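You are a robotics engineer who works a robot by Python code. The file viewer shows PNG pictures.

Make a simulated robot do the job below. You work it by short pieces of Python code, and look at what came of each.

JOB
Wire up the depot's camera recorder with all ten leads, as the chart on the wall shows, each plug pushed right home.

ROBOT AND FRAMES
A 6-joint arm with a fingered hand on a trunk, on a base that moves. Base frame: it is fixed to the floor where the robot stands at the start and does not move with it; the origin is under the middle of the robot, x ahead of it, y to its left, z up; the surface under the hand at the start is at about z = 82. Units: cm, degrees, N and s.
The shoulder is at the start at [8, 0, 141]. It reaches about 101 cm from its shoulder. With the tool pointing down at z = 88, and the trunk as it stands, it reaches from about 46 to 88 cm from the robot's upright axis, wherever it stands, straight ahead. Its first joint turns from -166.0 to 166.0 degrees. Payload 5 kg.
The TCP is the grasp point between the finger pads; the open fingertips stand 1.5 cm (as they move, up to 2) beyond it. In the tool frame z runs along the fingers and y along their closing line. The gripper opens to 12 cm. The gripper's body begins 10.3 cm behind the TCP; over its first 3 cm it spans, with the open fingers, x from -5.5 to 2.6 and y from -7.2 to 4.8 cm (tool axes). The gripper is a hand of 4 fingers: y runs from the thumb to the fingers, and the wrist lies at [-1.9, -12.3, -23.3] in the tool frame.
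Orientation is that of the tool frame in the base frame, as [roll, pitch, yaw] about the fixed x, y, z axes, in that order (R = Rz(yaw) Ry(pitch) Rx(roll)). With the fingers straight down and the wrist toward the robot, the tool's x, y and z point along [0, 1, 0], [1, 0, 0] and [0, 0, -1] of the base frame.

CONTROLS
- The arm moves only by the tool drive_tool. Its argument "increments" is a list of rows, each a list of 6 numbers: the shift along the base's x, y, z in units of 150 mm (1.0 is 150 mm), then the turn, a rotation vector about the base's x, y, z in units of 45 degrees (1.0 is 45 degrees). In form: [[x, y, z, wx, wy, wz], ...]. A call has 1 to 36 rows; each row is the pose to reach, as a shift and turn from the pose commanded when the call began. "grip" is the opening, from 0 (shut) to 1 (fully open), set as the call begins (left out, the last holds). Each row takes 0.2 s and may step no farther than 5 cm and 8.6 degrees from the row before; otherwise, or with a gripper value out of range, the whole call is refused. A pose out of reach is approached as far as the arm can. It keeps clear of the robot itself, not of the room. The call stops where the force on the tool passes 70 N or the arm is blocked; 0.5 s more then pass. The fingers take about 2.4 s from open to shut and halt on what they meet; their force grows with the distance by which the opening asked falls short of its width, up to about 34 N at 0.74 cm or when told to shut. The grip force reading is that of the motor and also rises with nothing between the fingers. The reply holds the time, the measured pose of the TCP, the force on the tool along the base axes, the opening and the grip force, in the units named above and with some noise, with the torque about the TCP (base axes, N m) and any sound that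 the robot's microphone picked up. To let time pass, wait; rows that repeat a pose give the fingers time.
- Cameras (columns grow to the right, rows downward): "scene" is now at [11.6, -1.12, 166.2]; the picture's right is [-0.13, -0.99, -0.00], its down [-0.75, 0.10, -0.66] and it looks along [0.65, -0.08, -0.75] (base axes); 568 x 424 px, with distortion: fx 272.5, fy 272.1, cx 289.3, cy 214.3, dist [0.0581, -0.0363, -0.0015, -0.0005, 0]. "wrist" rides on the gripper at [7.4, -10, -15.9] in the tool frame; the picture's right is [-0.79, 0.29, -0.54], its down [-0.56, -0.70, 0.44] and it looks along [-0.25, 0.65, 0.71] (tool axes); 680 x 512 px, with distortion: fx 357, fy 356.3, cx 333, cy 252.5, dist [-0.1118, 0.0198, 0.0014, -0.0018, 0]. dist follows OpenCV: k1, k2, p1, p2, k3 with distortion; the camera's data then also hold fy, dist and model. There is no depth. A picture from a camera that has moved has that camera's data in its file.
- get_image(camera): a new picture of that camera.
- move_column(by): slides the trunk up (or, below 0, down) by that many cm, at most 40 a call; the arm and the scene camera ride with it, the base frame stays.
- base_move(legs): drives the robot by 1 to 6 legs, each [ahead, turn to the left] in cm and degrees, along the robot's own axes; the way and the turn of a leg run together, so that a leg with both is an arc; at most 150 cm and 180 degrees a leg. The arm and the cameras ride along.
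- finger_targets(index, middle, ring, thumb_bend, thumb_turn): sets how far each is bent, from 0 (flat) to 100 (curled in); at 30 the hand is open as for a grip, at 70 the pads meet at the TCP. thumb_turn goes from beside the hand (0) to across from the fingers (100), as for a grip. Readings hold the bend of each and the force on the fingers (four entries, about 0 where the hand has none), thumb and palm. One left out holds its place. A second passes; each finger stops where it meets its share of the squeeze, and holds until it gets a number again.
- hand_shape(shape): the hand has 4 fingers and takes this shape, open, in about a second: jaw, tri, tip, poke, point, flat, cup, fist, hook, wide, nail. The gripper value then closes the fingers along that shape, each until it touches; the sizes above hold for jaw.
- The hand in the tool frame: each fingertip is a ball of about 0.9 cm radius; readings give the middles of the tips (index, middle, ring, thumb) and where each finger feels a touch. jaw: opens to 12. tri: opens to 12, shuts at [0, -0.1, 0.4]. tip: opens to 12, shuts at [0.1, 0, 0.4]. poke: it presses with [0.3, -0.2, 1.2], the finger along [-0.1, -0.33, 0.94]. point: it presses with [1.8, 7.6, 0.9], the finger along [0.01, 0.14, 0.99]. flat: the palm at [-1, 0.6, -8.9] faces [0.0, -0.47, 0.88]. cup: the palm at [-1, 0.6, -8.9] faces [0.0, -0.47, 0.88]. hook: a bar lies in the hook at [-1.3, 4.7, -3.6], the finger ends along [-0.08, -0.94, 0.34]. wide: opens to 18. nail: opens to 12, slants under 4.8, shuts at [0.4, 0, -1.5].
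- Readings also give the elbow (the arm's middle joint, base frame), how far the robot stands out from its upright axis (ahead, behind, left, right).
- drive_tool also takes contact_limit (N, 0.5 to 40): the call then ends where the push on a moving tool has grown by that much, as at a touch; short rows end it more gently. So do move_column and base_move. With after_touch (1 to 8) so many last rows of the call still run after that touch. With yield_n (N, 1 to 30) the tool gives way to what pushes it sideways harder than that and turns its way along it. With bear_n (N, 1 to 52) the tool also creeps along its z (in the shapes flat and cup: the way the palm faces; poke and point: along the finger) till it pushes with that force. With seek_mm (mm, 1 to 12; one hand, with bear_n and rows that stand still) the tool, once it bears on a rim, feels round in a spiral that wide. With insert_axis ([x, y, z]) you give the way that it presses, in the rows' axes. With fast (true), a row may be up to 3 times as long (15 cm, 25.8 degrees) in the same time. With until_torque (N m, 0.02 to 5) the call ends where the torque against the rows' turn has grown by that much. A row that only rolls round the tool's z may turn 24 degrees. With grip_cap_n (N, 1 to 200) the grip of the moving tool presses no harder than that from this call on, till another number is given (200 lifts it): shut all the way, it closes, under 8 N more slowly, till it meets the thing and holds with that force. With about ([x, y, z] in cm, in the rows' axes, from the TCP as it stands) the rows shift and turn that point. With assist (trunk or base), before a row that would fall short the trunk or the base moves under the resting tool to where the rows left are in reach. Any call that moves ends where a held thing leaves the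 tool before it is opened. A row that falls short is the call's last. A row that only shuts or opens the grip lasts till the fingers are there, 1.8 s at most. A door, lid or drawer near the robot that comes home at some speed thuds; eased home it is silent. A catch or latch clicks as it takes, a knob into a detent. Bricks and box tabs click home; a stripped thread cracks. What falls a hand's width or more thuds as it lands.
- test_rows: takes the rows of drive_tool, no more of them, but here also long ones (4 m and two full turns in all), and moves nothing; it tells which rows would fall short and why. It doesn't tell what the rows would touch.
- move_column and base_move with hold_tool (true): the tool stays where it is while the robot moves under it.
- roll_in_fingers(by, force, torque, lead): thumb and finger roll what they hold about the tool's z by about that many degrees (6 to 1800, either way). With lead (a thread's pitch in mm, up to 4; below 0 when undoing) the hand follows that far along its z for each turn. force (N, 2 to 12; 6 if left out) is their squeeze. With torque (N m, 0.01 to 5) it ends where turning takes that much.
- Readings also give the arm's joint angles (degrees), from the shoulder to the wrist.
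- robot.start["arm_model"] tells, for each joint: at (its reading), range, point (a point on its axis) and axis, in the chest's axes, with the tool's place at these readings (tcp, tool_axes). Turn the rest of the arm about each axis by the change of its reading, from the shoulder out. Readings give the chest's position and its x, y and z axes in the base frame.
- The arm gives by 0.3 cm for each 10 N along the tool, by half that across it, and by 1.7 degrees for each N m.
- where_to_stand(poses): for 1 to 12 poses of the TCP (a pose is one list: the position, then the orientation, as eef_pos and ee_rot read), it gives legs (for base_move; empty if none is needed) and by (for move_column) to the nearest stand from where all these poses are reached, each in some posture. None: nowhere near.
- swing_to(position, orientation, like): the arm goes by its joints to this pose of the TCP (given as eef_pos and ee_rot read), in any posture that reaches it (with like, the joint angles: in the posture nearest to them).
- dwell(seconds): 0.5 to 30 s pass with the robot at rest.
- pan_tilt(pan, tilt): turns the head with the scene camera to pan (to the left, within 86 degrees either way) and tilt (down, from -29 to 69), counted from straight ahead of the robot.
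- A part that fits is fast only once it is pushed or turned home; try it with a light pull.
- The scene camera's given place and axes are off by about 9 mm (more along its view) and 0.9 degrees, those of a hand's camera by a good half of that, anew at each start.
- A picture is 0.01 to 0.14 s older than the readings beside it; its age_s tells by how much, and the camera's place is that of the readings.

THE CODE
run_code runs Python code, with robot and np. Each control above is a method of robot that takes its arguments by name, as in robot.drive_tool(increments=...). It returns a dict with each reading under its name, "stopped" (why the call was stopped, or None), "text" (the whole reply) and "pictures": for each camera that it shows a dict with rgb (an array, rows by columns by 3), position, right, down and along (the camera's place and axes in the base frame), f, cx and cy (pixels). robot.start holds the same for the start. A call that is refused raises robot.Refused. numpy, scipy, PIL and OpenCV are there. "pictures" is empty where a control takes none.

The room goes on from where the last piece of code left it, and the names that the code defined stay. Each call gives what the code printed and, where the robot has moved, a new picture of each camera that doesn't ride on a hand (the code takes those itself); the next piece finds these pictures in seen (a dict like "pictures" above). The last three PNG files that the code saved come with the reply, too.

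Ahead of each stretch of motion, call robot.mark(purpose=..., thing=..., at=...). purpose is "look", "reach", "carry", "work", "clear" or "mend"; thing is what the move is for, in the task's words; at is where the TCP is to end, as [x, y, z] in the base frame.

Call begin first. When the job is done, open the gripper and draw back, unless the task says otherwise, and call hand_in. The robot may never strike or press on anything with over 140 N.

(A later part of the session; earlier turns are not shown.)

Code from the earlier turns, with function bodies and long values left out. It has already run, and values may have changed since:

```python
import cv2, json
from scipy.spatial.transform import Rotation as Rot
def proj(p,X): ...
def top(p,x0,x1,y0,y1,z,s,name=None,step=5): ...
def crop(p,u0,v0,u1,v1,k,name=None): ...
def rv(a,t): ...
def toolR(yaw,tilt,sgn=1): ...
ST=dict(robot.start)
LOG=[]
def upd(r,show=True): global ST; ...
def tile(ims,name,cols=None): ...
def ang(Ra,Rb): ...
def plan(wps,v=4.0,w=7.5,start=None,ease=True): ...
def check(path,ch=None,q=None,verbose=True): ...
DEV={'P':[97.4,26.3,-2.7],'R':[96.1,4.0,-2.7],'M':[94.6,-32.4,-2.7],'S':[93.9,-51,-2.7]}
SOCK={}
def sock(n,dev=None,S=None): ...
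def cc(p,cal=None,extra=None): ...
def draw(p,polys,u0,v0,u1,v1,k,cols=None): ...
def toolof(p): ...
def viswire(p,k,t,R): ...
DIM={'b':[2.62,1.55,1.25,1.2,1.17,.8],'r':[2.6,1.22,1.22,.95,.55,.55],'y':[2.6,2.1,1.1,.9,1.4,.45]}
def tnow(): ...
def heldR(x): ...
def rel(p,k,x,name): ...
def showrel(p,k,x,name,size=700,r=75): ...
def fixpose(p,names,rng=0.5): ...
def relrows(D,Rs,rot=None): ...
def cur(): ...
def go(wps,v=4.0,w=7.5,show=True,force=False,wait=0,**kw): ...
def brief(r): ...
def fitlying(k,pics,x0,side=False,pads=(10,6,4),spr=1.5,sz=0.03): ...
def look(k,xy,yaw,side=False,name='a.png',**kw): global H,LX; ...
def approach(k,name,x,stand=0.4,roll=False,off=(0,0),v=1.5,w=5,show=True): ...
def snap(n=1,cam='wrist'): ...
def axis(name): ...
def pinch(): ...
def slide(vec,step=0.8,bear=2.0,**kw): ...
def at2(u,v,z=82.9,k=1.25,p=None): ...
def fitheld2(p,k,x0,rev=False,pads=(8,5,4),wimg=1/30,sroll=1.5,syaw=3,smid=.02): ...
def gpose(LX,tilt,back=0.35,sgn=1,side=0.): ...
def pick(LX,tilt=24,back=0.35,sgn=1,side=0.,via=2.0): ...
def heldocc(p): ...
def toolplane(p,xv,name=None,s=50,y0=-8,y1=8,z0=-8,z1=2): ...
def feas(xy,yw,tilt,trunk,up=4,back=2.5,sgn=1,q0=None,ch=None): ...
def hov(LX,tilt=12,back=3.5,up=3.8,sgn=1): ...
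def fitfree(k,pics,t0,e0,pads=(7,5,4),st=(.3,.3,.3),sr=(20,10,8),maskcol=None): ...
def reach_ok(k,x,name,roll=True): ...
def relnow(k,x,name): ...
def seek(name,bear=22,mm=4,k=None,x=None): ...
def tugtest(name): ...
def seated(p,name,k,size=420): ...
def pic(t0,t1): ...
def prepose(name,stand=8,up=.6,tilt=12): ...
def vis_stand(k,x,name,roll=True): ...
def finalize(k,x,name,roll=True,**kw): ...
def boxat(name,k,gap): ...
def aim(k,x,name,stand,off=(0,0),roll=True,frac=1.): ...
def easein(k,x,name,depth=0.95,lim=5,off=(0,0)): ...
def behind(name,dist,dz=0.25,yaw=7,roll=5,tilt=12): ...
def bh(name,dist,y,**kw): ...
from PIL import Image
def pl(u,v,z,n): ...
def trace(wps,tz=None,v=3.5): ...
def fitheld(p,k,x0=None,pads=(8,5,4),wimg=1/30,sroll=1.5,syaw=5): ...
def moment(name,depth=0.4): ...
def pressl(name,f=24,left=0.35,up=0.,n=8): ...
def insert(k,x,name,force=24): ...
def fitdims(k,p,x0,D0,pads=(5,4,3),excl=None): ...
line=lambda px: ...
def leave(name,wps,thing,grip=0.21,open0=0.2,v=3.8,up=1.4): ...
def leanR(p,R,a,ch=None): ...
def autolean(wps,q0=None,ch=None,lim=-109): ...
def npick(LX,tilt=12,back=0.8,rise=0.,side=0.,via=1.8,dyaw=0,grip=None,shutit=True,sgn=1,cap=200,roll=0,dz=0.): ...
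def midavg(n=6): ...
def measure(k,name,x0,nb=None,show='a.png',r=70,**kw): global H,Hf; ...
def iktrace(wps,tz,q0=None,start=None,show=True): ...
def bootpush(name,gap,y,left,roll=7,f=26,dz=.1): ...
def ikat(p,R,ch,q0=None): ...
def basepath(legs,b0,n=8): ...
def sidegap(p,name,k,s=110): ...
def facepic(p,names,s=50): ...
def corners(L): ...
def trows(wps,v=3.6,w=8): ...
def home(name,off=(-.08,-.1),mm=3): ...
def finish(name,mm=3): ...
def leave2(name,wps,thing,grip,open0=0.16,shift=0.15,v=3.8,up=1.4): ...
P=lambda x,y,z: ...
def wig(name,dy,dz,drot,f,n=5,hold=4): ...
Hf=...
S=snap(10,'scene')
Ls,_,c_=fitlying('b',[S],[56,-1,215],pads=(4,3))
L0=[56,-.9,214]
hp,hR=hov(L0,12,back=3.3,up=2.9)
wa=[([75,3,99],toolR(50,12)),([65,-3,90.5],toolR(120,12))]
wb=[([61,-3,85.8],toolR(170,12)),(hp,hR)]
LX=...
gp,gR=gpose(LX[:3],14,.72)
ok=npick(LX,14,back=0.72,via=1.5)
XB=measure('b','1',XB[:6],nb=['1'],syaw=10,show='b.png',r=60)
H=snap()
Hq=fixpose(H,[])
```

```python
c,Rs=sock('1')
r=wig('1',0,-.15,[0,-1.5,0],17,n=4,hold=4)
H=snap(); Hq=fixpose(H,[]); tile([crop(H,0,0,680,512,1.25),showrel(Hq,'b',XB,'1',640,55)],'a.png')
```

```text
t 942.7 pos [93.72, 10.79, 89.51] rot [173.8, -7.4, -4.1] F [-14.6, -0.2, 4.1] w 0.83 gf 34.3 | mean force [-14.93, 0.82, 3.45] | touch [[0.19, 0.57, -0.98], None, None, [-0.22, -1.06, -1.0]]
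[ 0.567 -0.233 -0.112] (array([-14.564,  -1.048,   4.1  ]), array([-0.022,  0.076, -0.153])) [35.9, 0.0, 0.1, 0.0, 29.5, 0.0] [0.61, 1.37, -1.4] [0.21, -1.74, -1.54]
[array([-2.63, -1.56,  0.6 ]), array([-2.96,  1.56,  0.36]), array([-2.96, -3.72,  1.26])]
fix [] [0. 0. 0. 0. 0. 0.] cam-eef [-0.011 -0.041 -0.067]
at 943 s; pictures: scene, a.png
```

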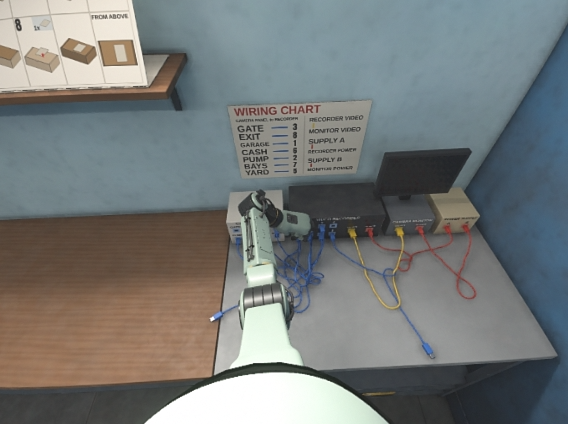

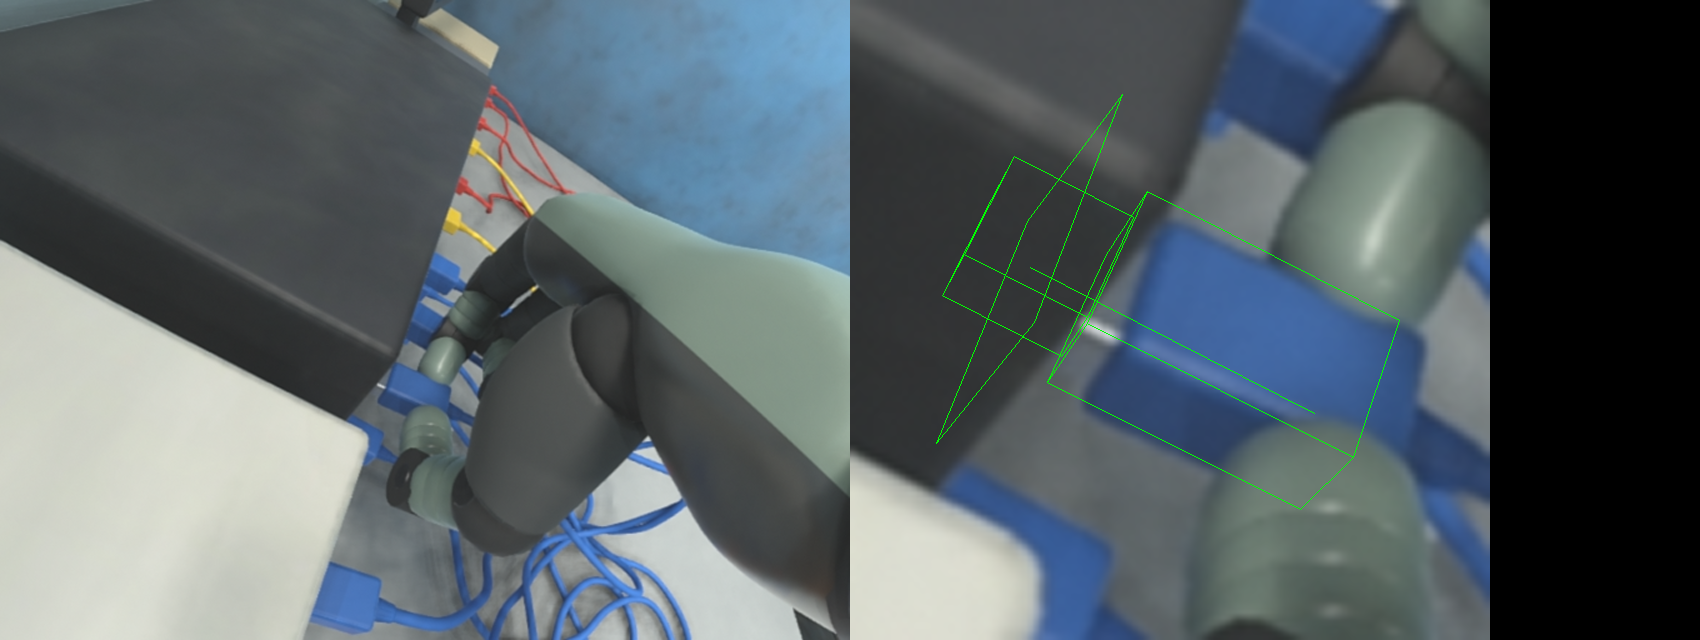

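```python
H=snap(); Hq=fixpose(H,[]); tile([crop(H,0,0,680,512,1.25),showrel(Hq,'b',XB,'1',640,55)],'a.png')
S=snap(1,'scene'); crop(S,0,0,568,424,2,'s.png')
print(ST)
```

```text
fix [] [0. 0. 0. 0. 0. 0.] cam-eef [-0.011 -0.041 -0.067]
{'stopped': None, 'text': "time_s: 942.7\neef_pos: [93.72, 10.79, 89.51]\nee_rot: [173.8, -7.4, -4.1]\nwrist_force: [-14.6, -0.2, 4.1]\nmean force: [-14.93, 0.82, 3.45]\nft_torque: [-0.01, -0.21, -0.14]\nwidth: 0.83\ngrip_force: 34.3\nshape: nail\nbend: [74.0, 100.0, 100.0, 48.0, 100.0]\nfinger forces: [35.9, 0.0, 0.1, 0.0, 29.5, 0.0]\nfingertips: [[0.61, 1.37, -1.4], [-1.06, -0.34, -6.92], [-3.19, -0.48, -7.83], [0.21, -1.74, -1.54]]\ntouch: [[0.19, 0.57, -0.98], -, -, [-0.22, -1.06, -1.0]]\njoint angles: [-3.5, 35.7, 0.0, 53.4, -43.6, -89.6, 101.6]\nelbow: [56.46, 23.59, 115.18]\njoints allow a turn about the tool's z of: [20.0, -190.0]\ntrunk travel left (down, up): [-73.9, 10.1]\nrobot x, y, heading: [21.61, 21.65, 0.5]\nstands out: [80.1, 29.6, 33.8, 33.8]\nchest position: [21.35, 21.47, 146.06]\nchest axes: [[1.0, 0.0096, 0.0021], [-0.0096, 1.0, -0.0001], [-0.0021, 0.0001, 1.0]]\nhead pan, tilt: [-7.3, 48.8]", 'time_s': 942.7, 'eef_pos': [93.72, 10.79, 89.51], 'ee_rot': [173.8, -7.4, -4.1], 'wrist_force': [-14.6, -0.2, 4.1], 'mean force': [-14.93, 0.82, 3.45], 'ft_torque': [-0.01, -0.21, -0.14], 'width': 0.83, 'grip_force': 34.3, 'shape': 'nail', 'bend': [74.0, 100.0, 100.0, 48.0, 100.0], 'finger forces': [35.9, 0.0, 0.1, 0.0, 29.5, 0.0], 'fingertips': [[0.61, 1.37, -1.4], [-1.06, -0.34, -6.92], [-3.19, -0.48, -7.83], [0.21, -1.74, -1.54]], 'touch': [[0.19, 0.57, -0.98], None, None, [-0.22, -1.06, -1.0]], 'joint angles': [-3.5, 35.7, 0.0, 53.4, -43.6, -89.6, 101.6], 'elbow': [56.46, 23.59, 115.18], "joints allow a turn about the tool's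 z of": [20.0, -190.0], 'trunk travel left (down, up)': [-73.9, 10.1], 'robot x, y, heading': [21.61, 21.65, 0.5], 'stands out': [80.1, 29.6, 33.8, 33.8], 'chest position': [21.35, 21.47, 146.06], 'chest axes': [[1.0, 0.0096, 0.0021], [-0.0096, 1.0, -0.0001], [-0.0021, 0.0001, 1.0]], 'head pan, tilt': [-7.3, 48.8], 'pictures': {}}
at 943 s; pictures: a.png, s.png
```

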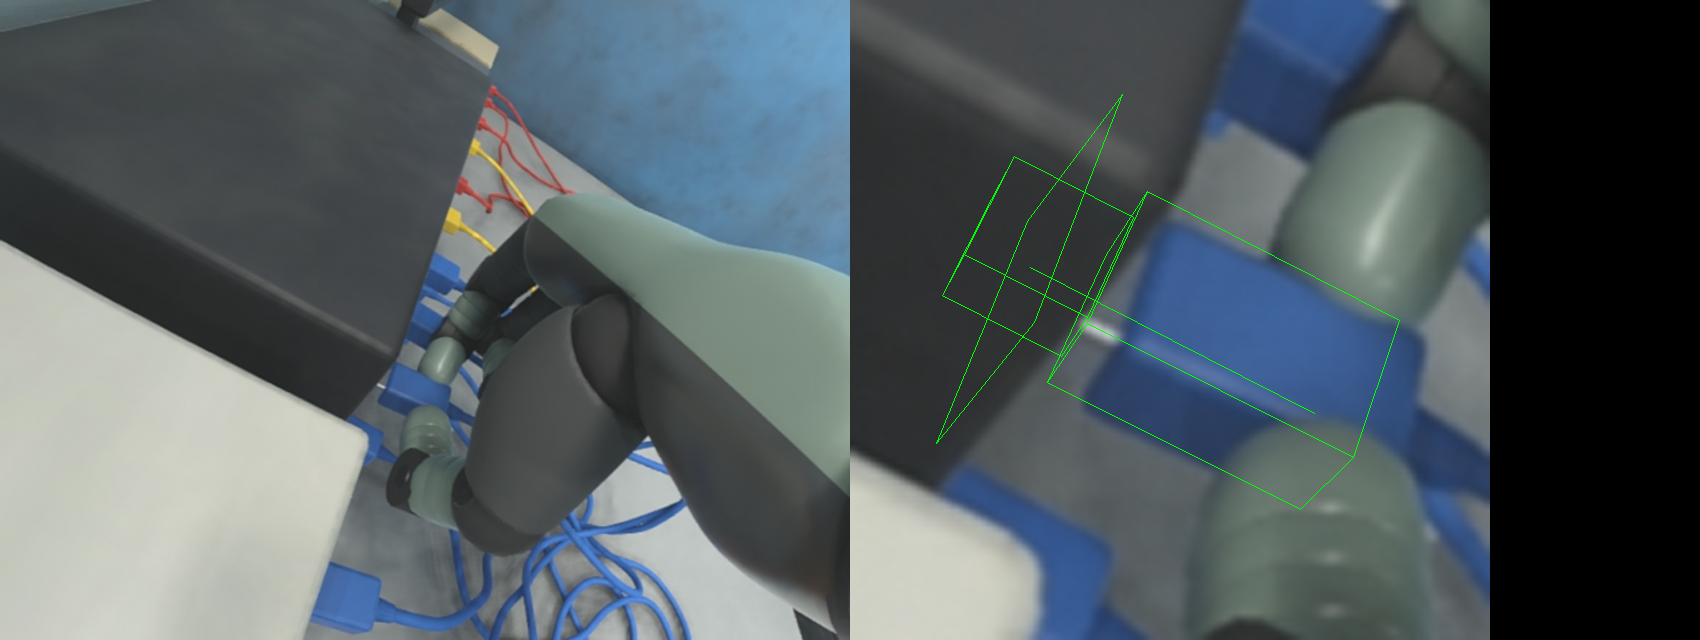

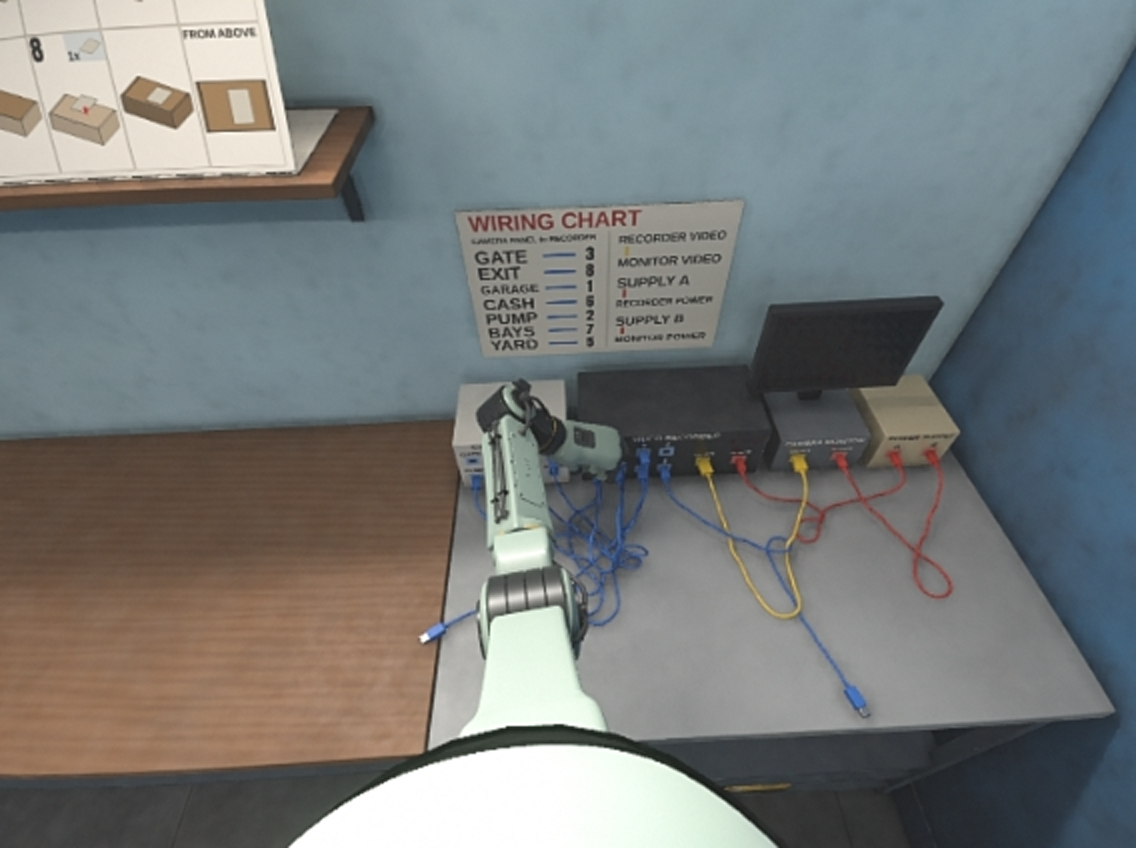

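```python
print(SOCK, DEV, DIM)
c,Rs=sock('1'); t,R=cur()
print(relnow('b',XB,'1'),moment('1'))
print([(Rs.T@(t+R@np.array(v)-c)).round(2) for v in (ST['fingertips'][0],ST['fingertips'][3],[.4,3.6,-1.85])])
print(Rot.from_matrix(Rs.T@R@heldR(XB)).as_euler('xyz',degrees=True))
for r in LOG[-8:]: brief(r); print('   ',r['fingertips'][0],r['fingertips'][3],r['finger forces'],r['ft_torque'])
```

```text
{'GATE': ['P', np.float64(7.489594002335764), np.float64(90.46941782614637), 'b'], 'EXIT': ['P', np.float64(2.4965313341119213), np.float64(90.46941782614637), 'b'], 'GARAGE': ['P', np.float64(-2.4965313341119213), np.float64(90.46941782614637), 'b'], 'CASH': ['P', np.float64(-7.489594002335764), np.float64(90.46941782614637), 'b'], 'PUMP': ['P', np.float64(7.489594002335764), np.float64(85.48769335895764), 'b'], 'BAYS': ['P', np.float64(2.4965313341119213), np.float64(85.48769335895764), 'b'], 'YARD': ['P', np.float64(-2.4965313341119213), np.float64(85.48769335895764), 'b'], 'SPARE': ['P', np.float64(-7.489594002335764), np.float64(85.48769335895764), 'b'], '1': ['R', np.float64(6.5966816563458295), np.float64(90.48008440144407), 'b'], '2': ['R', np.float64(2.19889388544861), np.float64(90.48008440144407), 'b'], '3': ['R', np.float64(-2.19889388544861), np.float64(90.48008440144407), 'b'], '4': ['R', np.float64(-6.5966816563458295), np.float64(90.48008440144407), 'b'], '5': ['R', np.float64(6.5966816563458295), np.float64(85.49806681828808), 'b'], '6': ['R', np.float64(2.19889388544861), np.float64(85.49806681828808), 'b'], '7': ['R', np.float64(-2.19889388544861), np.float64(85.49806681828808), 'b'], '8': ['R', np.float64(-6.5966816563458295), np.float64(85.49806681828808), 'b'], 'RV': ['R', np.float64(-13.984352497498804), np.float64(86.9788456528612), 'y'], 'RP': ['R',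 np.float64(-20.969598893045017), np.float64(86.9788456528612), 'r'], 'MV': ['M', np.float64(3.9851607023848317), np.float64(86.49467394805691), 'y'], 'MP': ['M', np.float64(-3.9851607023848317), np.float64(86.49467394805691), 'r'], 'A': ['S', np.float64(3.481733976991324), np.float64(86.47069644895888), 'r'], 'B': ['S', np.float64(-3.481733976991324), np.float64(86.47069644895888), 'r']} {'P': [np.float64(97.67619090226084), np.float64(26.770898221436962), np.float64(-3.3504391076126048)], 'R': [np.float64(96.36663169776403), np.float64(4.345917712068518), np.float64(-3.331895425839121)], 'M': [np.float64(94.23842368027796), np.float64(-32.02731965012377), np.float64(-3.361910672299749)], 'S': [np.float64(93.19679514373261), np.float64(-49.9557659188436), np.float64(-3.423523622913493)]} {'b': [2.63, 1.54, 1.24, 1.22, 1.17, 0.8], 'r': [2.6, 1.22, 1.22, 0.95, 0.55, 0.55], 'y': [2.96, 2.03, 0.92, 0.88, 1.36, 0.46]}
[ 0.568 -0.233 -0.112] (array([-14.564,  -1.048,   4.1  ]), array([-0.022,  0.076, -0.153]))
[array([-2.63, -1.56,  0.6 ]), array([-2.96,  1.56,  0.36]), array([-2.96, -3.72,  1.26])]
[-6.245  4.543 -3.179]
t 925.8 pos [56.94, -0.59, 81.39] rot [-179.9, -14.0, -143.9] F [0.0, 0.4, 2.5] w 2.47 gf 0.1 | touch [None, None, None, [-0.22, -1.37, -0.59]] | STOP stopped in row 10: the force on the tool changed by as much as was asked; the commanded po
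    [0.37, 2.09, -1.53] [0.32, -2.26, -1.69] [0.0, 0.0, 0.0, 0.0, 1.6, 0.0] [0.0, -0.03, 0.0]
t 928.1 pos [56.79, -0.57, 81.44] rot [-180.0, -14.0, -143.9] F [-0.1, 0.1, 3.0] w 0.93 gf 34.1 | mean force [-0.35, 0.15, 3.3] | touch [[-0.02, 0.68, -0.93], None, None, [-0.07, -0.92, -1.1]]
    [0.5, 1.28, -1.38] [0.28, -1.67, -1.76] [28.2, 0.0, 0.0, 0.1, 28.0, 0.0] [0.03, 0.03, -0.01]
t 932.2 pos [71.17, -1.0, 98.87] rot [-179.9, -11.9, 75.1] F [-0.2, 0.0, -0.9] w 0.91 gf 34.4 | touch [[0.07, 0.61, -0.93], None, None, [-0.06, -0.84, -1.12]]
    [0.5, 1.28, -1.38] [0.28, -1.67, -1.76] [28.0, 0.0, 0.1, 0.0, 28.0, 0.0] [0.01, 0.0, 0.02]
t 935.1 pos [87.4, 11.42, 100.16] rot [174.6, -11.2, -4.1] F [0.0, 0.0, -1.1] w 0.83 gf 33.9 | touch [[0.16, 0.59, -1.0], None, None, [0.19, -0.98, -1.11]]
    [0.49, 1.17, -1.42] [0.52, -1.67, -1.59] [27.4, 0.0, 0.1, 0.1, 27.6, 0.0] [0.02, -0.03, -0.04]
t 936.8 pos [87.43, 11.53, 89.92] rot [174.7, -11.2, -4.0] F [0.4, -0.2, -0.5] w 0.82 gf 33.7 | touch [[0.2, 0.56, -1.01], None, None, [0.2, -1.08, -1.09]]
    [0.61, 1.37, -1.4] [0.52, -1.67, -1.59] [28.2, 0.0, 0.1, 0.1, 28.4, 0.0] [0.03, -0.01, 0.0]
t 938.3 pos [91.64, 11.07, 89.53] rot [174.2, -3.9, -5.6] F [0.2, -0.1, -0.1] w 0.82 gf 33.7 | touch [[0.19, 0.58, -0.98], None, None, [0.14, -0.99, -1.07]]
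    [0.61, 1.37, -1.4] [0.52, -1.67, -1.59] [28.2, 0.1, 0.0, 0.0, 28.2, 0.0] [-0.02, 0.0, -0.01]
t 940.8 pos [93.4, 11.05, 89.73] rot [174.2, -6.2, -4.0] F [-1.5, -0.6, 0.2] w 0.83 gf 33.6 | touch [[0.07, 0.59, -0.89], None, None, [0.08, -1.03, -1.07]] | STOP stopped in row 9: the force on the tool changed by as much as was asked; the commanded pos
    [0.61, 1.37, -1.4] [0.3, -1.67, -1.57] [29.7, 0.0, 0.0, 0.0, 29.7, 0.0] [-0.02, -0.03, -0.01]
t 942.7 pos [93.72, 10.79, 89.51] rot [173.8, -7.4, -4.1] F [-14.6, -0.2, 4.1] w 0.83 gf 34.3 | mean force [-14.93, 0.82, 3.45] | touch [[0.19, 0.57, -0.98], None, None, [-0.22, -1.06, -1.0]]
    [0.61, 1.37, -1.4] [0.21, -1.74, -1.54] [35.9, 0.0, 0.1, 0.0, 29.5, 0.0] [-0.01, -0.21, -0.14]
at 943 s; pictures: none, as the robot has not moved
```

```python
H['mid']=midavg(1); 
x,_,cst=fitheld(H,'b',[.9,-.2,-1,-12,-1,0],sroll=4,syaw=8); Hq=fixpose(H,[]); print(x,cst,rel(Hq,'b',x,'1'))
tile([crop(H,350,240,480,400,5),showrel(Hq,'b',x,'1',800,50)],'a.png'); X1=x.copy()
```

```text
fix [] [0. 0. 0. 0. 0. 0.] cam-eef [-0.011 -0.041 -0.067]
[  0.926  -0.23   -1.069 -17.308  -0.442   1.141   2.636   1.529   1.235   1.219   1.168   0.799] 3.1181240997227073 (array([ 0.264, -0.142, -0.284]), array([-5.121,  9.741, -3.132]))
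at 943 s; pictures: a.png
```

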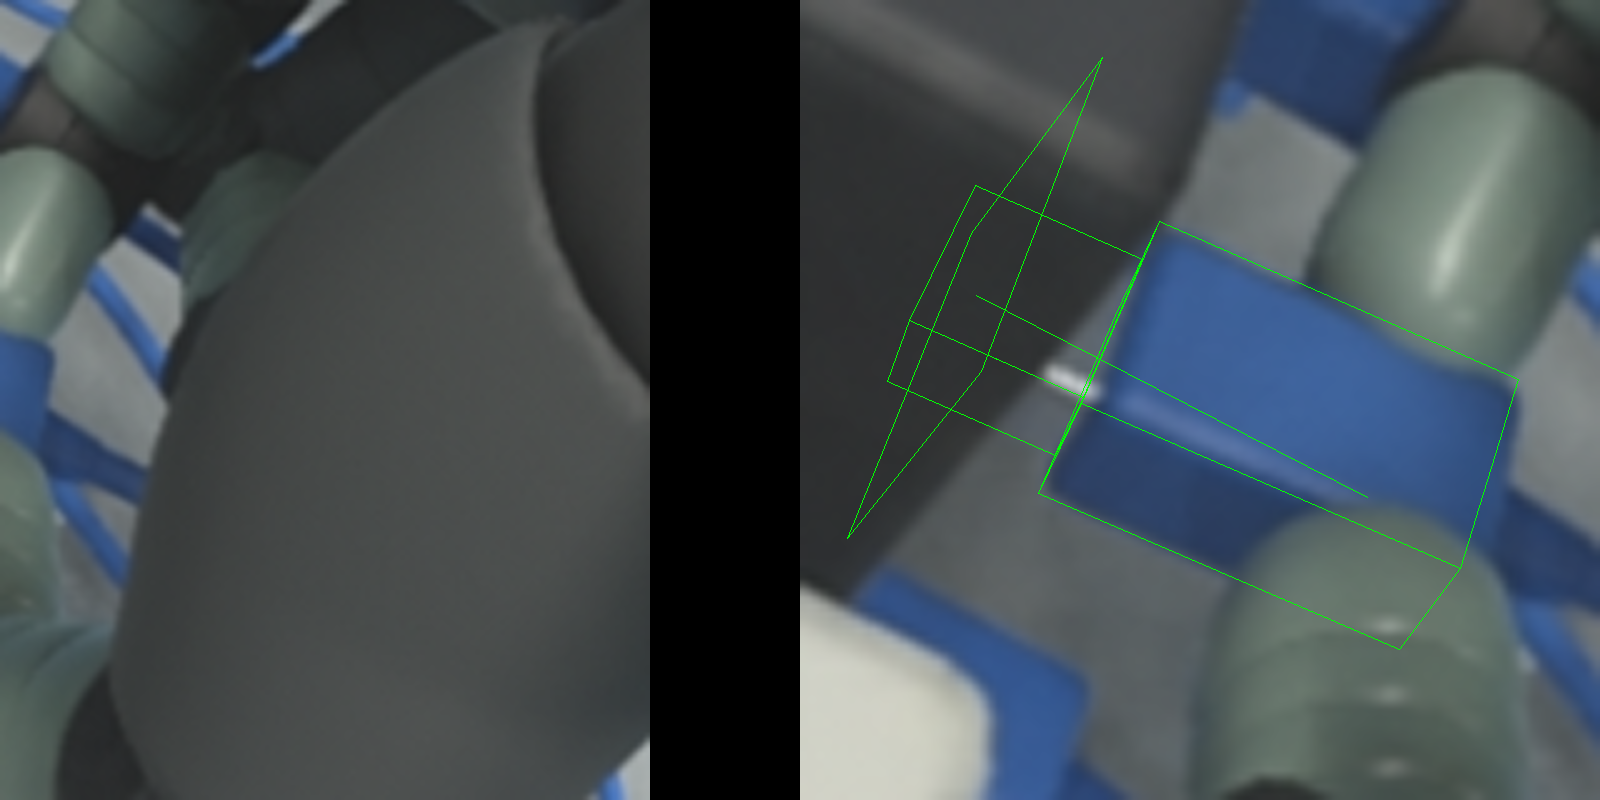

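```python
def state(name,x=None):
    c,Rs=sock(name); t,R=cur(); F,M=moment(name)
    print('F',F.round(1),'M',M.round(3),'ff',ST['finger forces'][0],ST['finger forces'][4],'idx/thumb/knuckle',[(Rs.T@(t+R@np.array(v)-c)).round(2).tolist() for v in (ST['fingertips'][0],ST['fingertips'][3],[.4,3.6,-1.85])],'hand',Rot.from_matrix(Rs.T@R@toolR(0,12).T).as_euler('xyz',degrees=True).round(1))
def wigp(name,dy,dz,drot,f,cap=None,n=5,hold=3):
    c,Rs=sock(name); t,R=cur(); ab=R@((np.array(ST['fingertips'][0])+ST['fingertips'][3])/2+[0,0,.4])
    rows=[[float(v) for v in np.r_[Rs@np.array([0,dy,dz])*k/15,Rs@np.array(drot,float)*k/45]] for k in [min(1,(i+1)/n) for i in range(n+hold)]]
    kw={} if cap is None else dict(grip=0,grip_cap_n=cap)
    r=upd(robot.drive_tool(increments=rows,bear_n=f,insert_axis=axis(name),about=[float(v) for v in ab],**kw)); state(name); return r
def refit(name,x0,fn='a.png'):
    global H,Hq
    H=snap(); H['mid']=midavg(1); x,_,cst=fitheld(H,'b',x0[:6],sroll=4,syaw=10); Hq=fixpose(H,[]); print(x[:6],'rms %.1f'%cst,rel(Hq,'b',x,name))
    tile([crop(H,0,0,680,512,1.25),showrel(Hq,'b',x,name,640,50)],fn); return x
state('1')
robot.mark(purpose='work',thing='blue lead plug into socket 1',at=[float(v) for v in cur()[0]+np.array(axis('1'))*.9])
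wigp('1',0.05,0.0,[-1.5,-3,-8],8,cap=16)
X1=refit('1',X1+np.r_[0,0,0,0,0,0,0,0,0,0,0,0])
```

```text
F [-14.6  -1.    4.1] M [-0.022  0.076 -0.153] ff 35.9 29.5 idx/thumb/knuckle [[-2.63, -1.56, 0.6], [-2.96, 1.56, 0.36], [-2.96, -3.72, 1.26]] hand [-6.1  4.5 -2.1]
t 944.9 pos [93.89, 10.92, 89.33] rot [172.8, -10.9, -11.6] F [-7.5, 0.7, 0.7] w 0.99 gf 15.8 | mean force [-5.9, 0.53, 0.47] | touch [[0.12, 0.57, -1.05], None, None, [-0.13, -0.94, -1.23]]
F [-7.5  0.3  0.7] M [0.058 0.004 0.047] ff 14.9 14.8 idx/thumb/knuckle [[-2.69, -1.37, 0.5], [-2.65, 1.71, 0.28], [-3.24, -3.5, 1.14]] hand [-7.1  1.  -9.8]
moving? same 2
fix [] [0. 0. 0. 0. 0. 0.] cam-eef [ 0.271 -0.054 -0.064]
[  0.563  -0.166  -0.875 -18.672  -1.691   2.294] rms 2.6 (array([ 0.156, -0.517, -0.571]), array([ -5.058,   7.463, -12.334]))
at 945 s; pictures: scene, a.png
```

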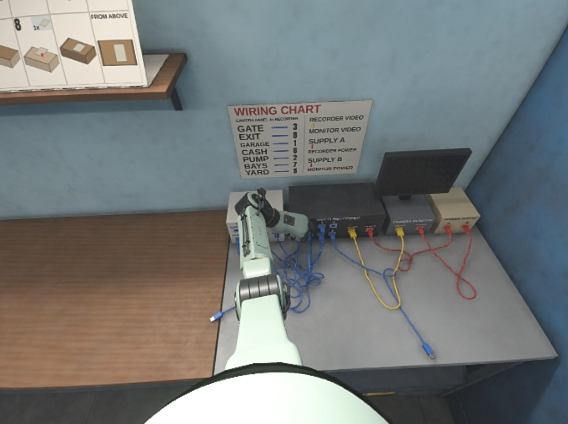

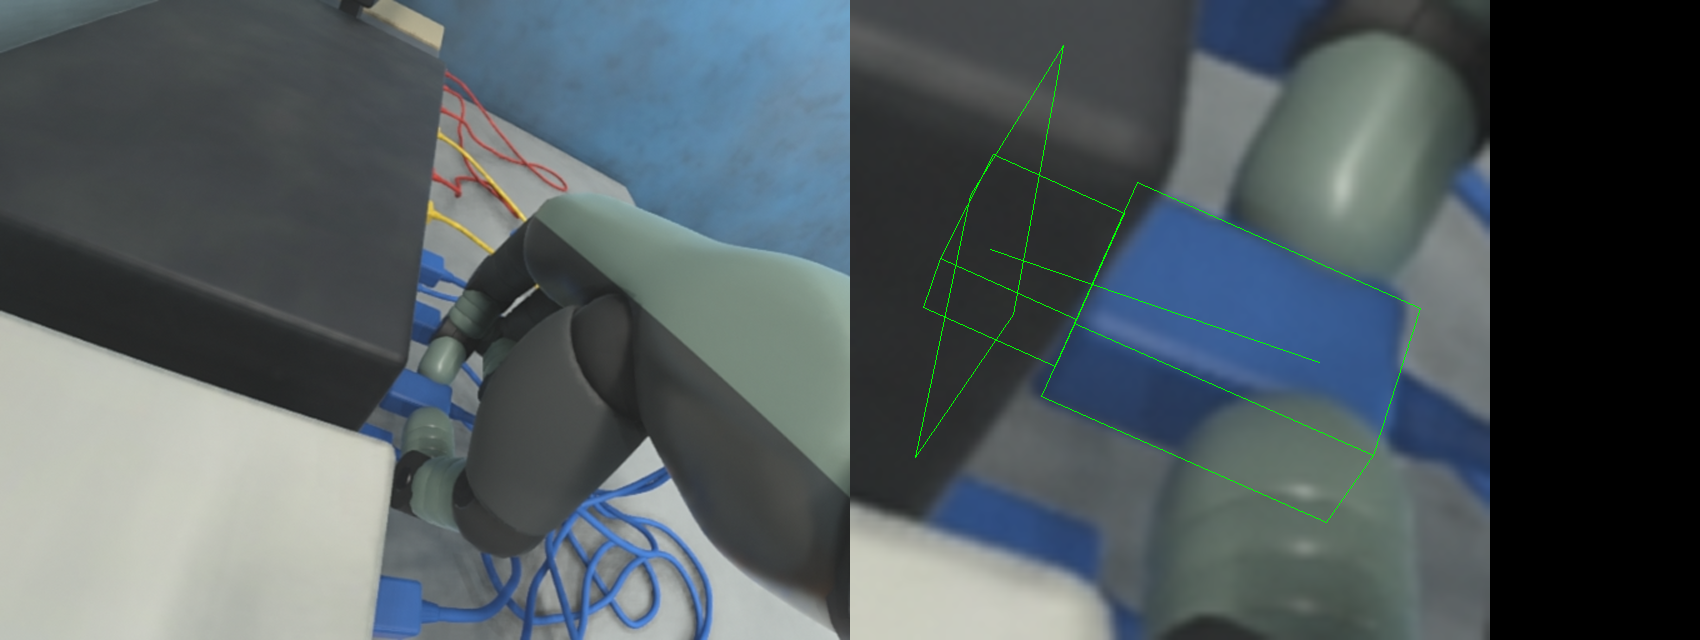

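```python
H2=snap(); print(toolof(H2)[0],H2['eef'][0])
OLD=None
crop(H2,280,260,400,360,9,'a.png')
```

```text
moving? same 2
[94.161 10.866 89.266] [93.89 10.92 89.33]
at 945 s; pictures: a.png
```

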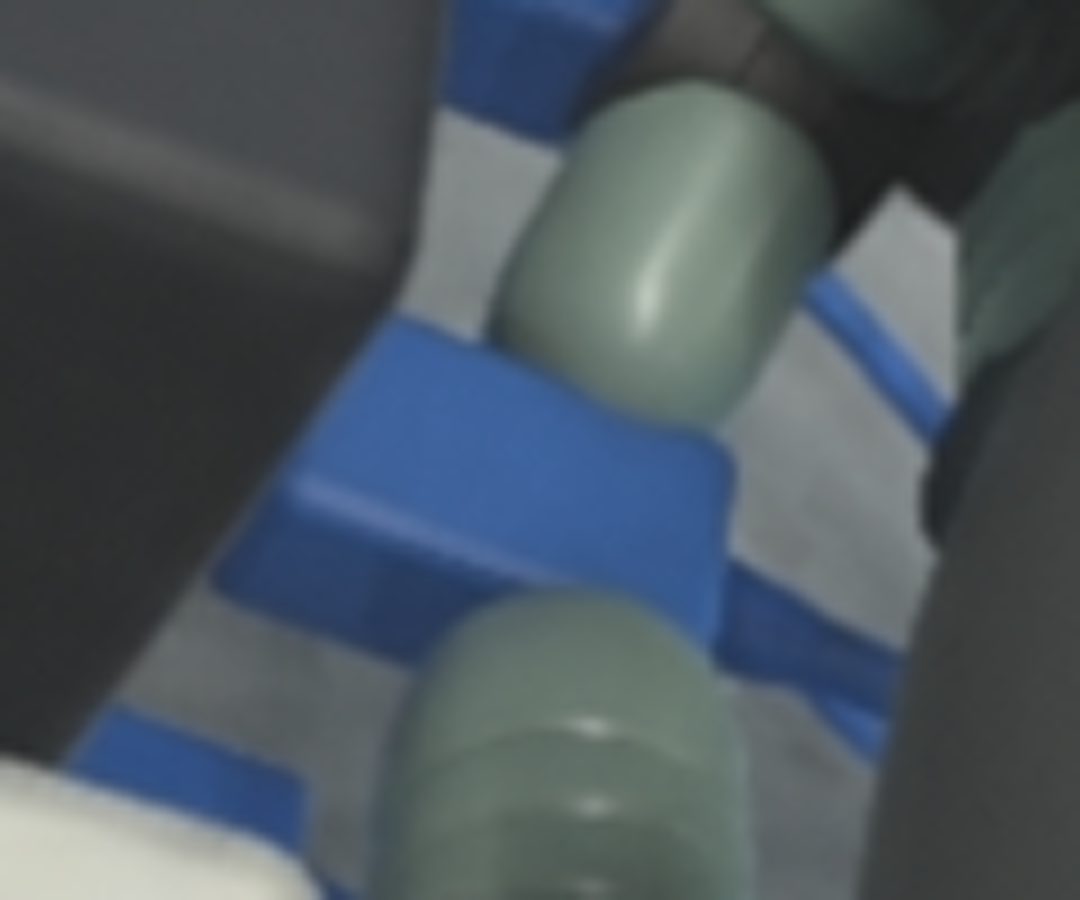

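```python
_heldocc=heldocc
XOCC=None
def heldocc(p):
    o=_heldocc(p)
    if XOCC is None: return o
    return lambda q,px:o(q,px)|XOCC(p,px)
def darkocc(p,px):
    g=cv2.blur(p['rgb'].astype(float),(3,3)); m=((g.max(2)<80)&(g[...,2]-g[...,0]<14)).astype(np.uint8); m=cv2.dilate(m,np.ones((5,5),np.uint8))
    return m[px[:,1].astype(int),px[:,0].astype(int)]>0
XOCC=darkocc
H2['mid']=midavg(1)
for x0 in ([.92,-.2,-1.07,-17,0,1],[.92,-.2,-1.07,-12,-6,3]):
    x,_,cst=fitheld(H2,'b',x0,sroll=4,syaw=10); q2=dict(H2); print(x[:6],'rms %.1f'%cst,rel(H2,'b',x,'1'))
showrel(H2,'b',x,'1',800,50).save('a.png')
print(tnow()[0])
```

```text
[ 0.749 -0.27  -1.063 -9.948  6.684  2.668] rms 1.7 (array([ 0.544, -0.027, -0.046]), array([-4.491, -0.54 , -2.915]))
[ 0.747 -0.269 -1.061 -9.993  6.614  2.659] rms 1.7 (array([ 0.542, -0.031, -0.05 ]), array([-4.495, -0.501, -2.991]))
[94.161 10.866 89.266]
at 945 s; pictures: a.png
```

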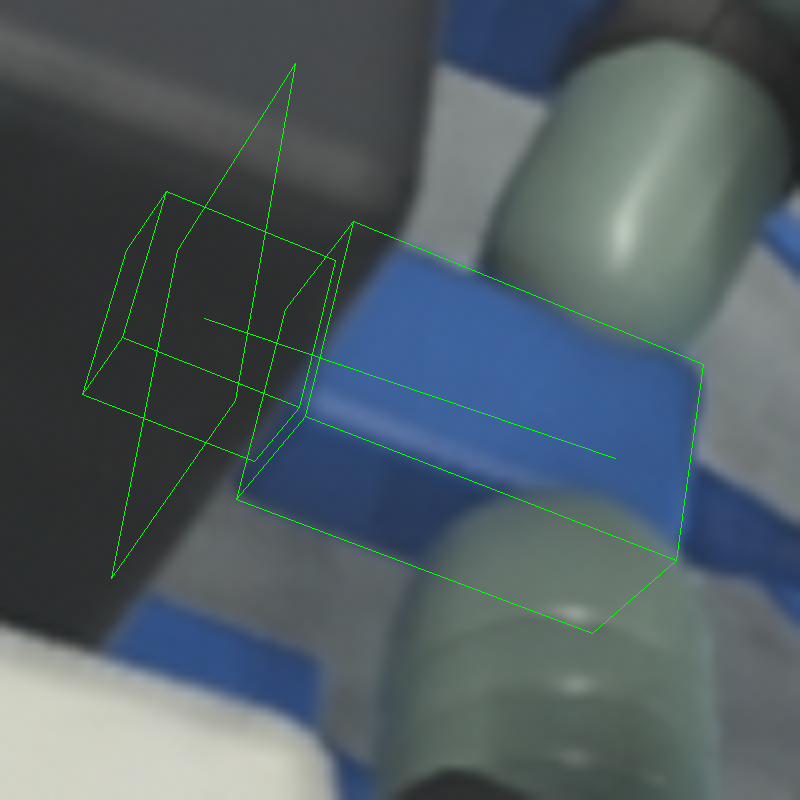

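```python
X1=x.copy()
wigp('1',-0.03,0.08,[-1.5,0,-5],10,cap=20,n=4,hold=1)
r=wigp('1',0.05,0.05,[0,0,0],24,cap=200,n=4,hold=4)
X1=refit('1',X1)
```

```text
t 946.1 pos [94.07, 11.01, 89.46] rot [171.5, -11.1, -16.0] F [-10.5, 3.4, -0.7] w 1.0 gf 20.1 | touch [[0.25, 0.62, -1.12], None, None, [0.37, -1.02, -0.96]]
F [-10.7   2.8  -0.7] M [ 0.128 -0.041  0.056] ff 17.2 19.5 idx/thumb/knuckle [[-2.68, -1.23, 0.64], [-2.38, 1.83, 0.35], [-3.39, -3.29, 1.33]] hand [ -8.4   0.8 -14.5]
t 948.2 pos [95.21, 11.08, 89.42] rot [171.4, -10.8, -16.5] F [-14.1, 1.9, 0.2] w 0.76 gf 34.3 | mean force [-14.89, 2.36, 0.06] | touch [[0.17, 0.68, -0.94], None, None, [0.02, -0.87, -0.78]]
F [-14.2   1.1   0.2] M [0.06  0.008 0.046] ff 29.7 28.3 idx/thumb/knuckle [[-1.52, -1.22, 0.53], [-1.59, 1.87, 0.35], [-2.33, -3.2, 1.34]] hand [ -8.5   1.  -14.9]
fix [] [0. 0. 0. 0. 0. 0.] cam-eef [ 0.016 -0.158 -0.016]
[  0.881  -0.093  -0.724 -27.385  -0.19   -0.035] rms 1.4 (array([ 1.549, -0.721, -0.921]), array([ -8.953,  16.222, -17.468]))
at 948 s; pictures: scene, a.png
```

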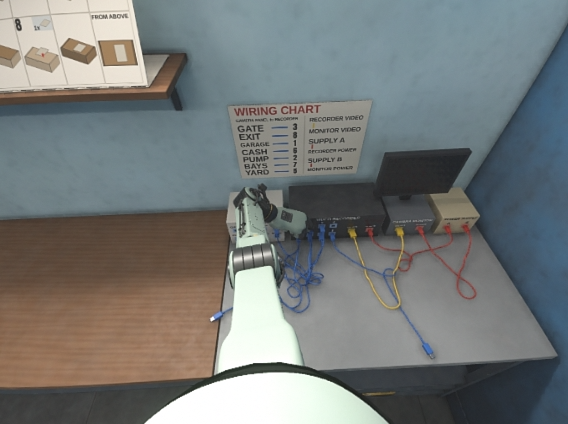

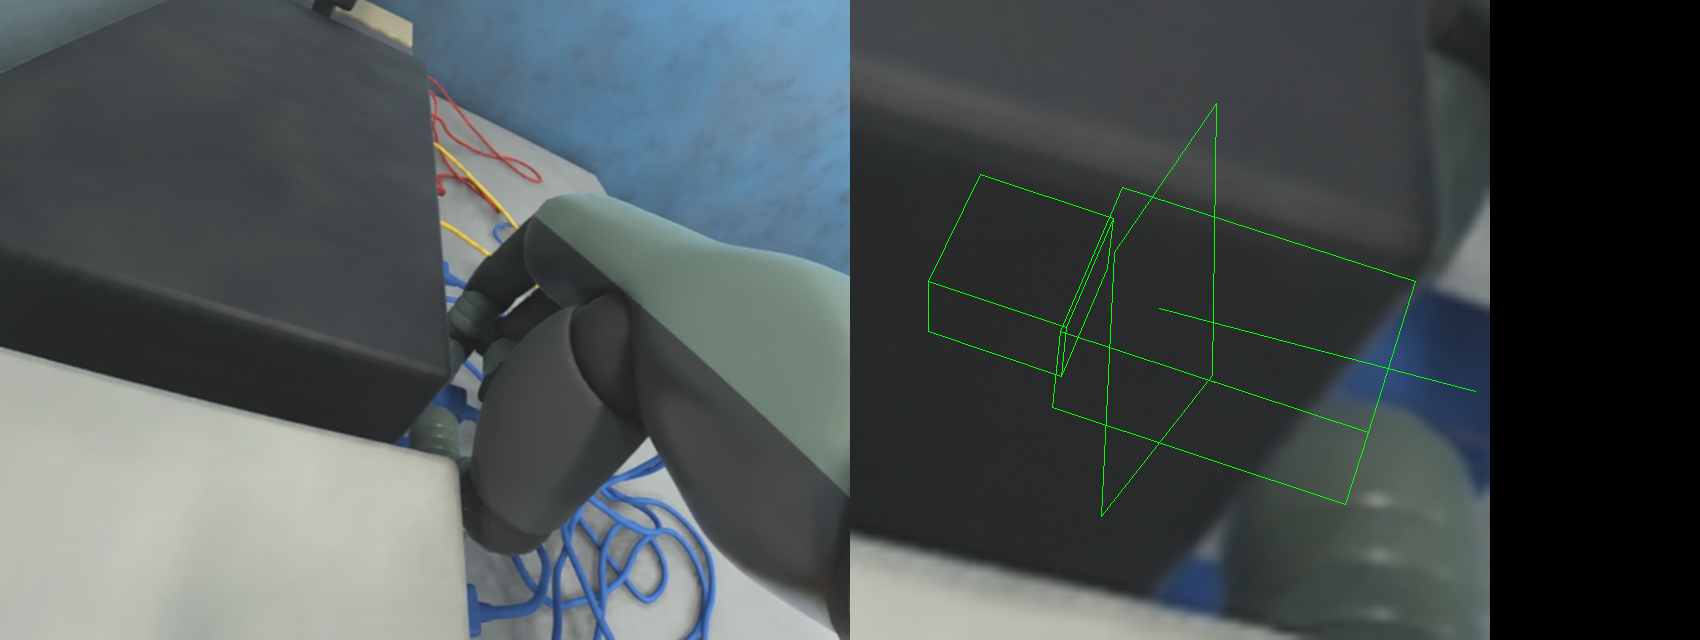

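```python
def seatwire(p,name,gaps=(0.15,),k='b',r=45,size=900):
    c,Rs=sock(name); L=DIM[k][0]; q=cc(p); u,v=proj(q,c-Rs[:,0]*2); u=int(u); v=int(v); W=[]
    for g in gaps: W+=viswire(p,k,c-Rs[:,0]*(g+L/2),Rs)[:3]
    return draw(p,W,u-r,v-r,u+r,v+r,size/(2*r))
H=snap(); Hq=fixpose(H,[])
q=cc(Hq); u,v=proj(q,sock('1')[0]-sock('1')[1][:,0]*2); u=int(u);v=int(v)
a=crop(H,u-45,v-45,u+45,v+45,8); a=Image.fromarray(np.clip(np.array(a)*1.8,0,255).astype(np.uint8))
tile([a,seatwire(Hq,'1',size=720)],'a.png')
print(LOG[-1]['text'])
```

```text
fix [] [0. 0. 0. 0. 0. 0.] cam-eef [ 0.016 -0.158 -0.016]
time_s: 948.2
eef_pos: [95.21, 11.08, 89.42]
ee_rot: [171.4, -10.8, -16.5]
wrist_force: [-14.1, 1.9, 0.2]
mean force: [-14.89, 2.36, 0.06]
ft_torque: [0.04, -0.15, 0.07]
width: 0.76
grip_force: 34.3
shape: nail
bend: [74.0, 100.0, 100.0, 48.0, 100.0]
finger forces: [29.7, 0.0, 0.1, 0.0, 28.3, 0.0]
fingertips: [[0.58, 1.38, -1.32], [-1.06, -0.34, -6.92], [-3.19, -0.48, -7.83], [-0.21, -1.58, -1.74]]
touch: [[0.17, 0.68, -0.94], -, -, [0.02, -0.87, -0.78]]
joint angles: [-4.8, 48.2, 0.0, 27.7, -45.5, -88.5, 122.9]
elbow: [62.34, 24.82, 121.73]
joints allow a turn about the tool's z of: [0.0, -200.0]
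trunk travel left (down, up): [-73.9, 10.1]
robot x, y, heading: [21.61, 21.65, 0.5]
stands out: [83.8, 29.6, 33.8, 33.8]
chest position: [21.32, 21.35, 146.01]
chest axes: [[1.0, 0.0098, 0.0017], [-0.0098, 1.0, -0.0002], [-0.0017, 0.0002, 1.0]]
head pan, tilt: [-7.3, 48.8]
at 948 s; pictures: a.png
```

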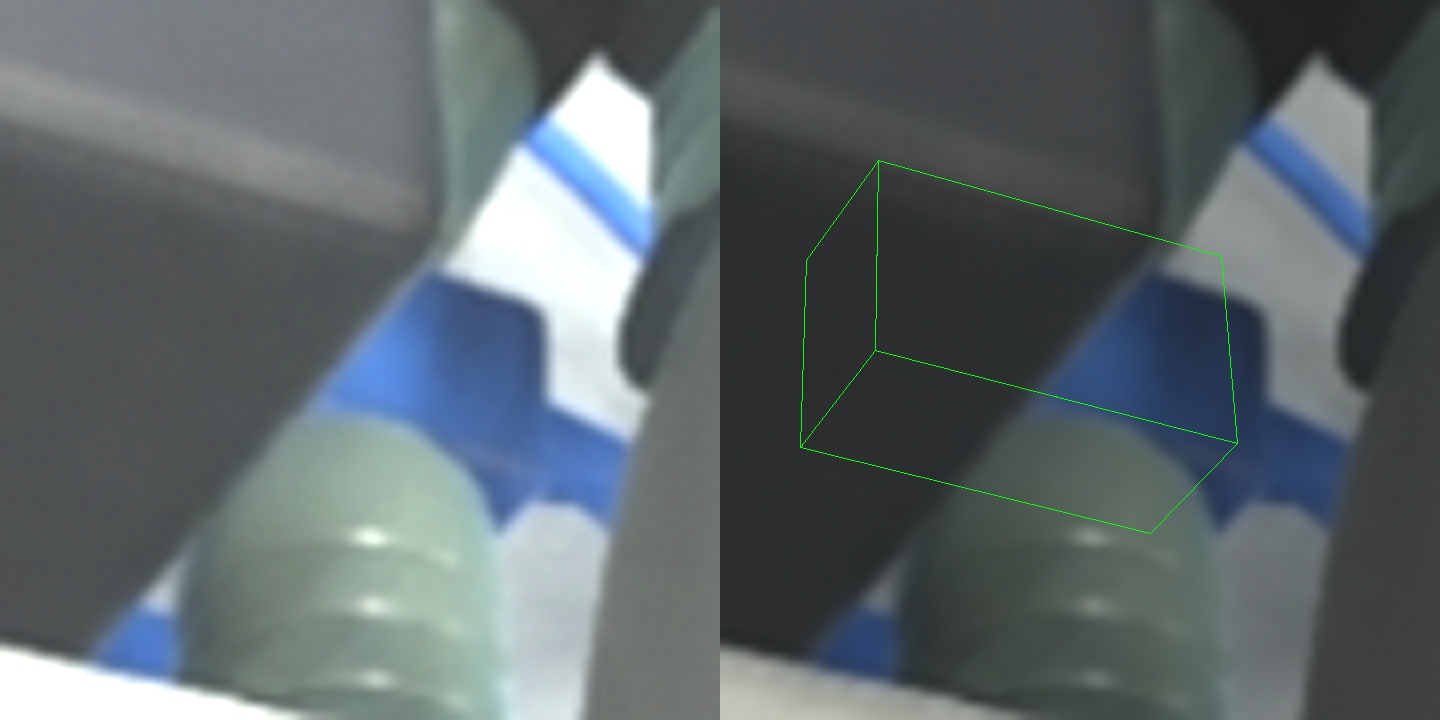

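```python
XOCC=None
c,Rs=sock('1'); t,R=cur()
p1,R1=bh('1',0.39+2.63+1.25,0.2,dz=.75,yaw=-4,roll=-5)
print(Rs.T@(p1-t), ang(R,R1))
wps=[(t+Rs@[-1.3,-.02,.33],R),(p1,R1)]
print(check(plan(wps,1.2,4)))
robot.mark(purpose='reach',thing='rear of the blue plug in socket 1',at=[float(v) for v in p1])
upd(robot.drive_tool(increments=relrows([[-.1,0,0.0],[-.2,0,.15]],Rs),grip=0.16)); state('1')
go(wps,v=1.2,w=4,contact_limit=5); state('1')
H=snap(); Hq=fixpose(H,[]); tile([crop(H,0,0,680,512,1.25),seated(Hq,'1','b',640)],'a.png')
```

```text
[-2.838  0.037  0.225] 11.494838136951026
check: n 5 err 0.01 elbow zmin 113.1 jump 10 qmin [ -5.  31.  33. -45. -93. 104.] qmax [ -4.  46.  62. -43. -91. 121.] end [ -4.  31.  62. -43. -91. 104.]
(np.float64(0.0061824424577620355), np.float64(113.09148108760573), np.float64(9.817742766127672), array([ -4.071,  30.944,  61.825, -43.431, -90.628, 104.162]))
t 949.1 pos [95.67, 10.88, 89.69] rot [171.3, -11.0, -16.2] F [-0.1, -0.2, -1.1] w 1.06 gf 0.1 | touch [[0.23, 0.78, -1.31], None, None, [0.85, -5.35, -6.51]]
F [-0.1 -0.2 -1.1] M [ 0.011 -0.035  0.023] ff 0.5 0.6 idx/thumb/knuckle [[-1.29, -1.57, 0.76], [-1.11, 1.85, 0.48], [-1.89, -3.36, 1.59]] hand [ -8.5   0.8 -14.7]
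check: n 6 err 0.01 elbow zmin 112.9 jump 9 qmin [ -5.  31.  32. -46. -93. 104.] qmax [ -4.  46.  62. -43. -90. 121.] end [ -4.  31.  62. -43. -91. 104.]
t 951.2 pos [92.27, 11.27, 89.78] rot [174.8, -11.8, -6.3] F [-0.7, -1.0, -0.1] w 2.05 gf 0.0
F [-0.6 -1.  -0.1] M [-0.038  0.008  0.041] ff 0.0 0.1 idx/thumb/knuckle [[-4.48, -1.74, 1.01], [-4.36, 2.11, 0.86], [-4.68, -3.35, 1.5]] hand [-5.1  0.1 -4.1]
fix [] [0. 0. 0. 0. 0. 0.] cam-eef [ 0.083 -0.039 -0.012]
1 gap 0.40 [-0.005  0.001 -0.983 -2.955 -1.964]
at 951 s; pictures: scene, a.png
```

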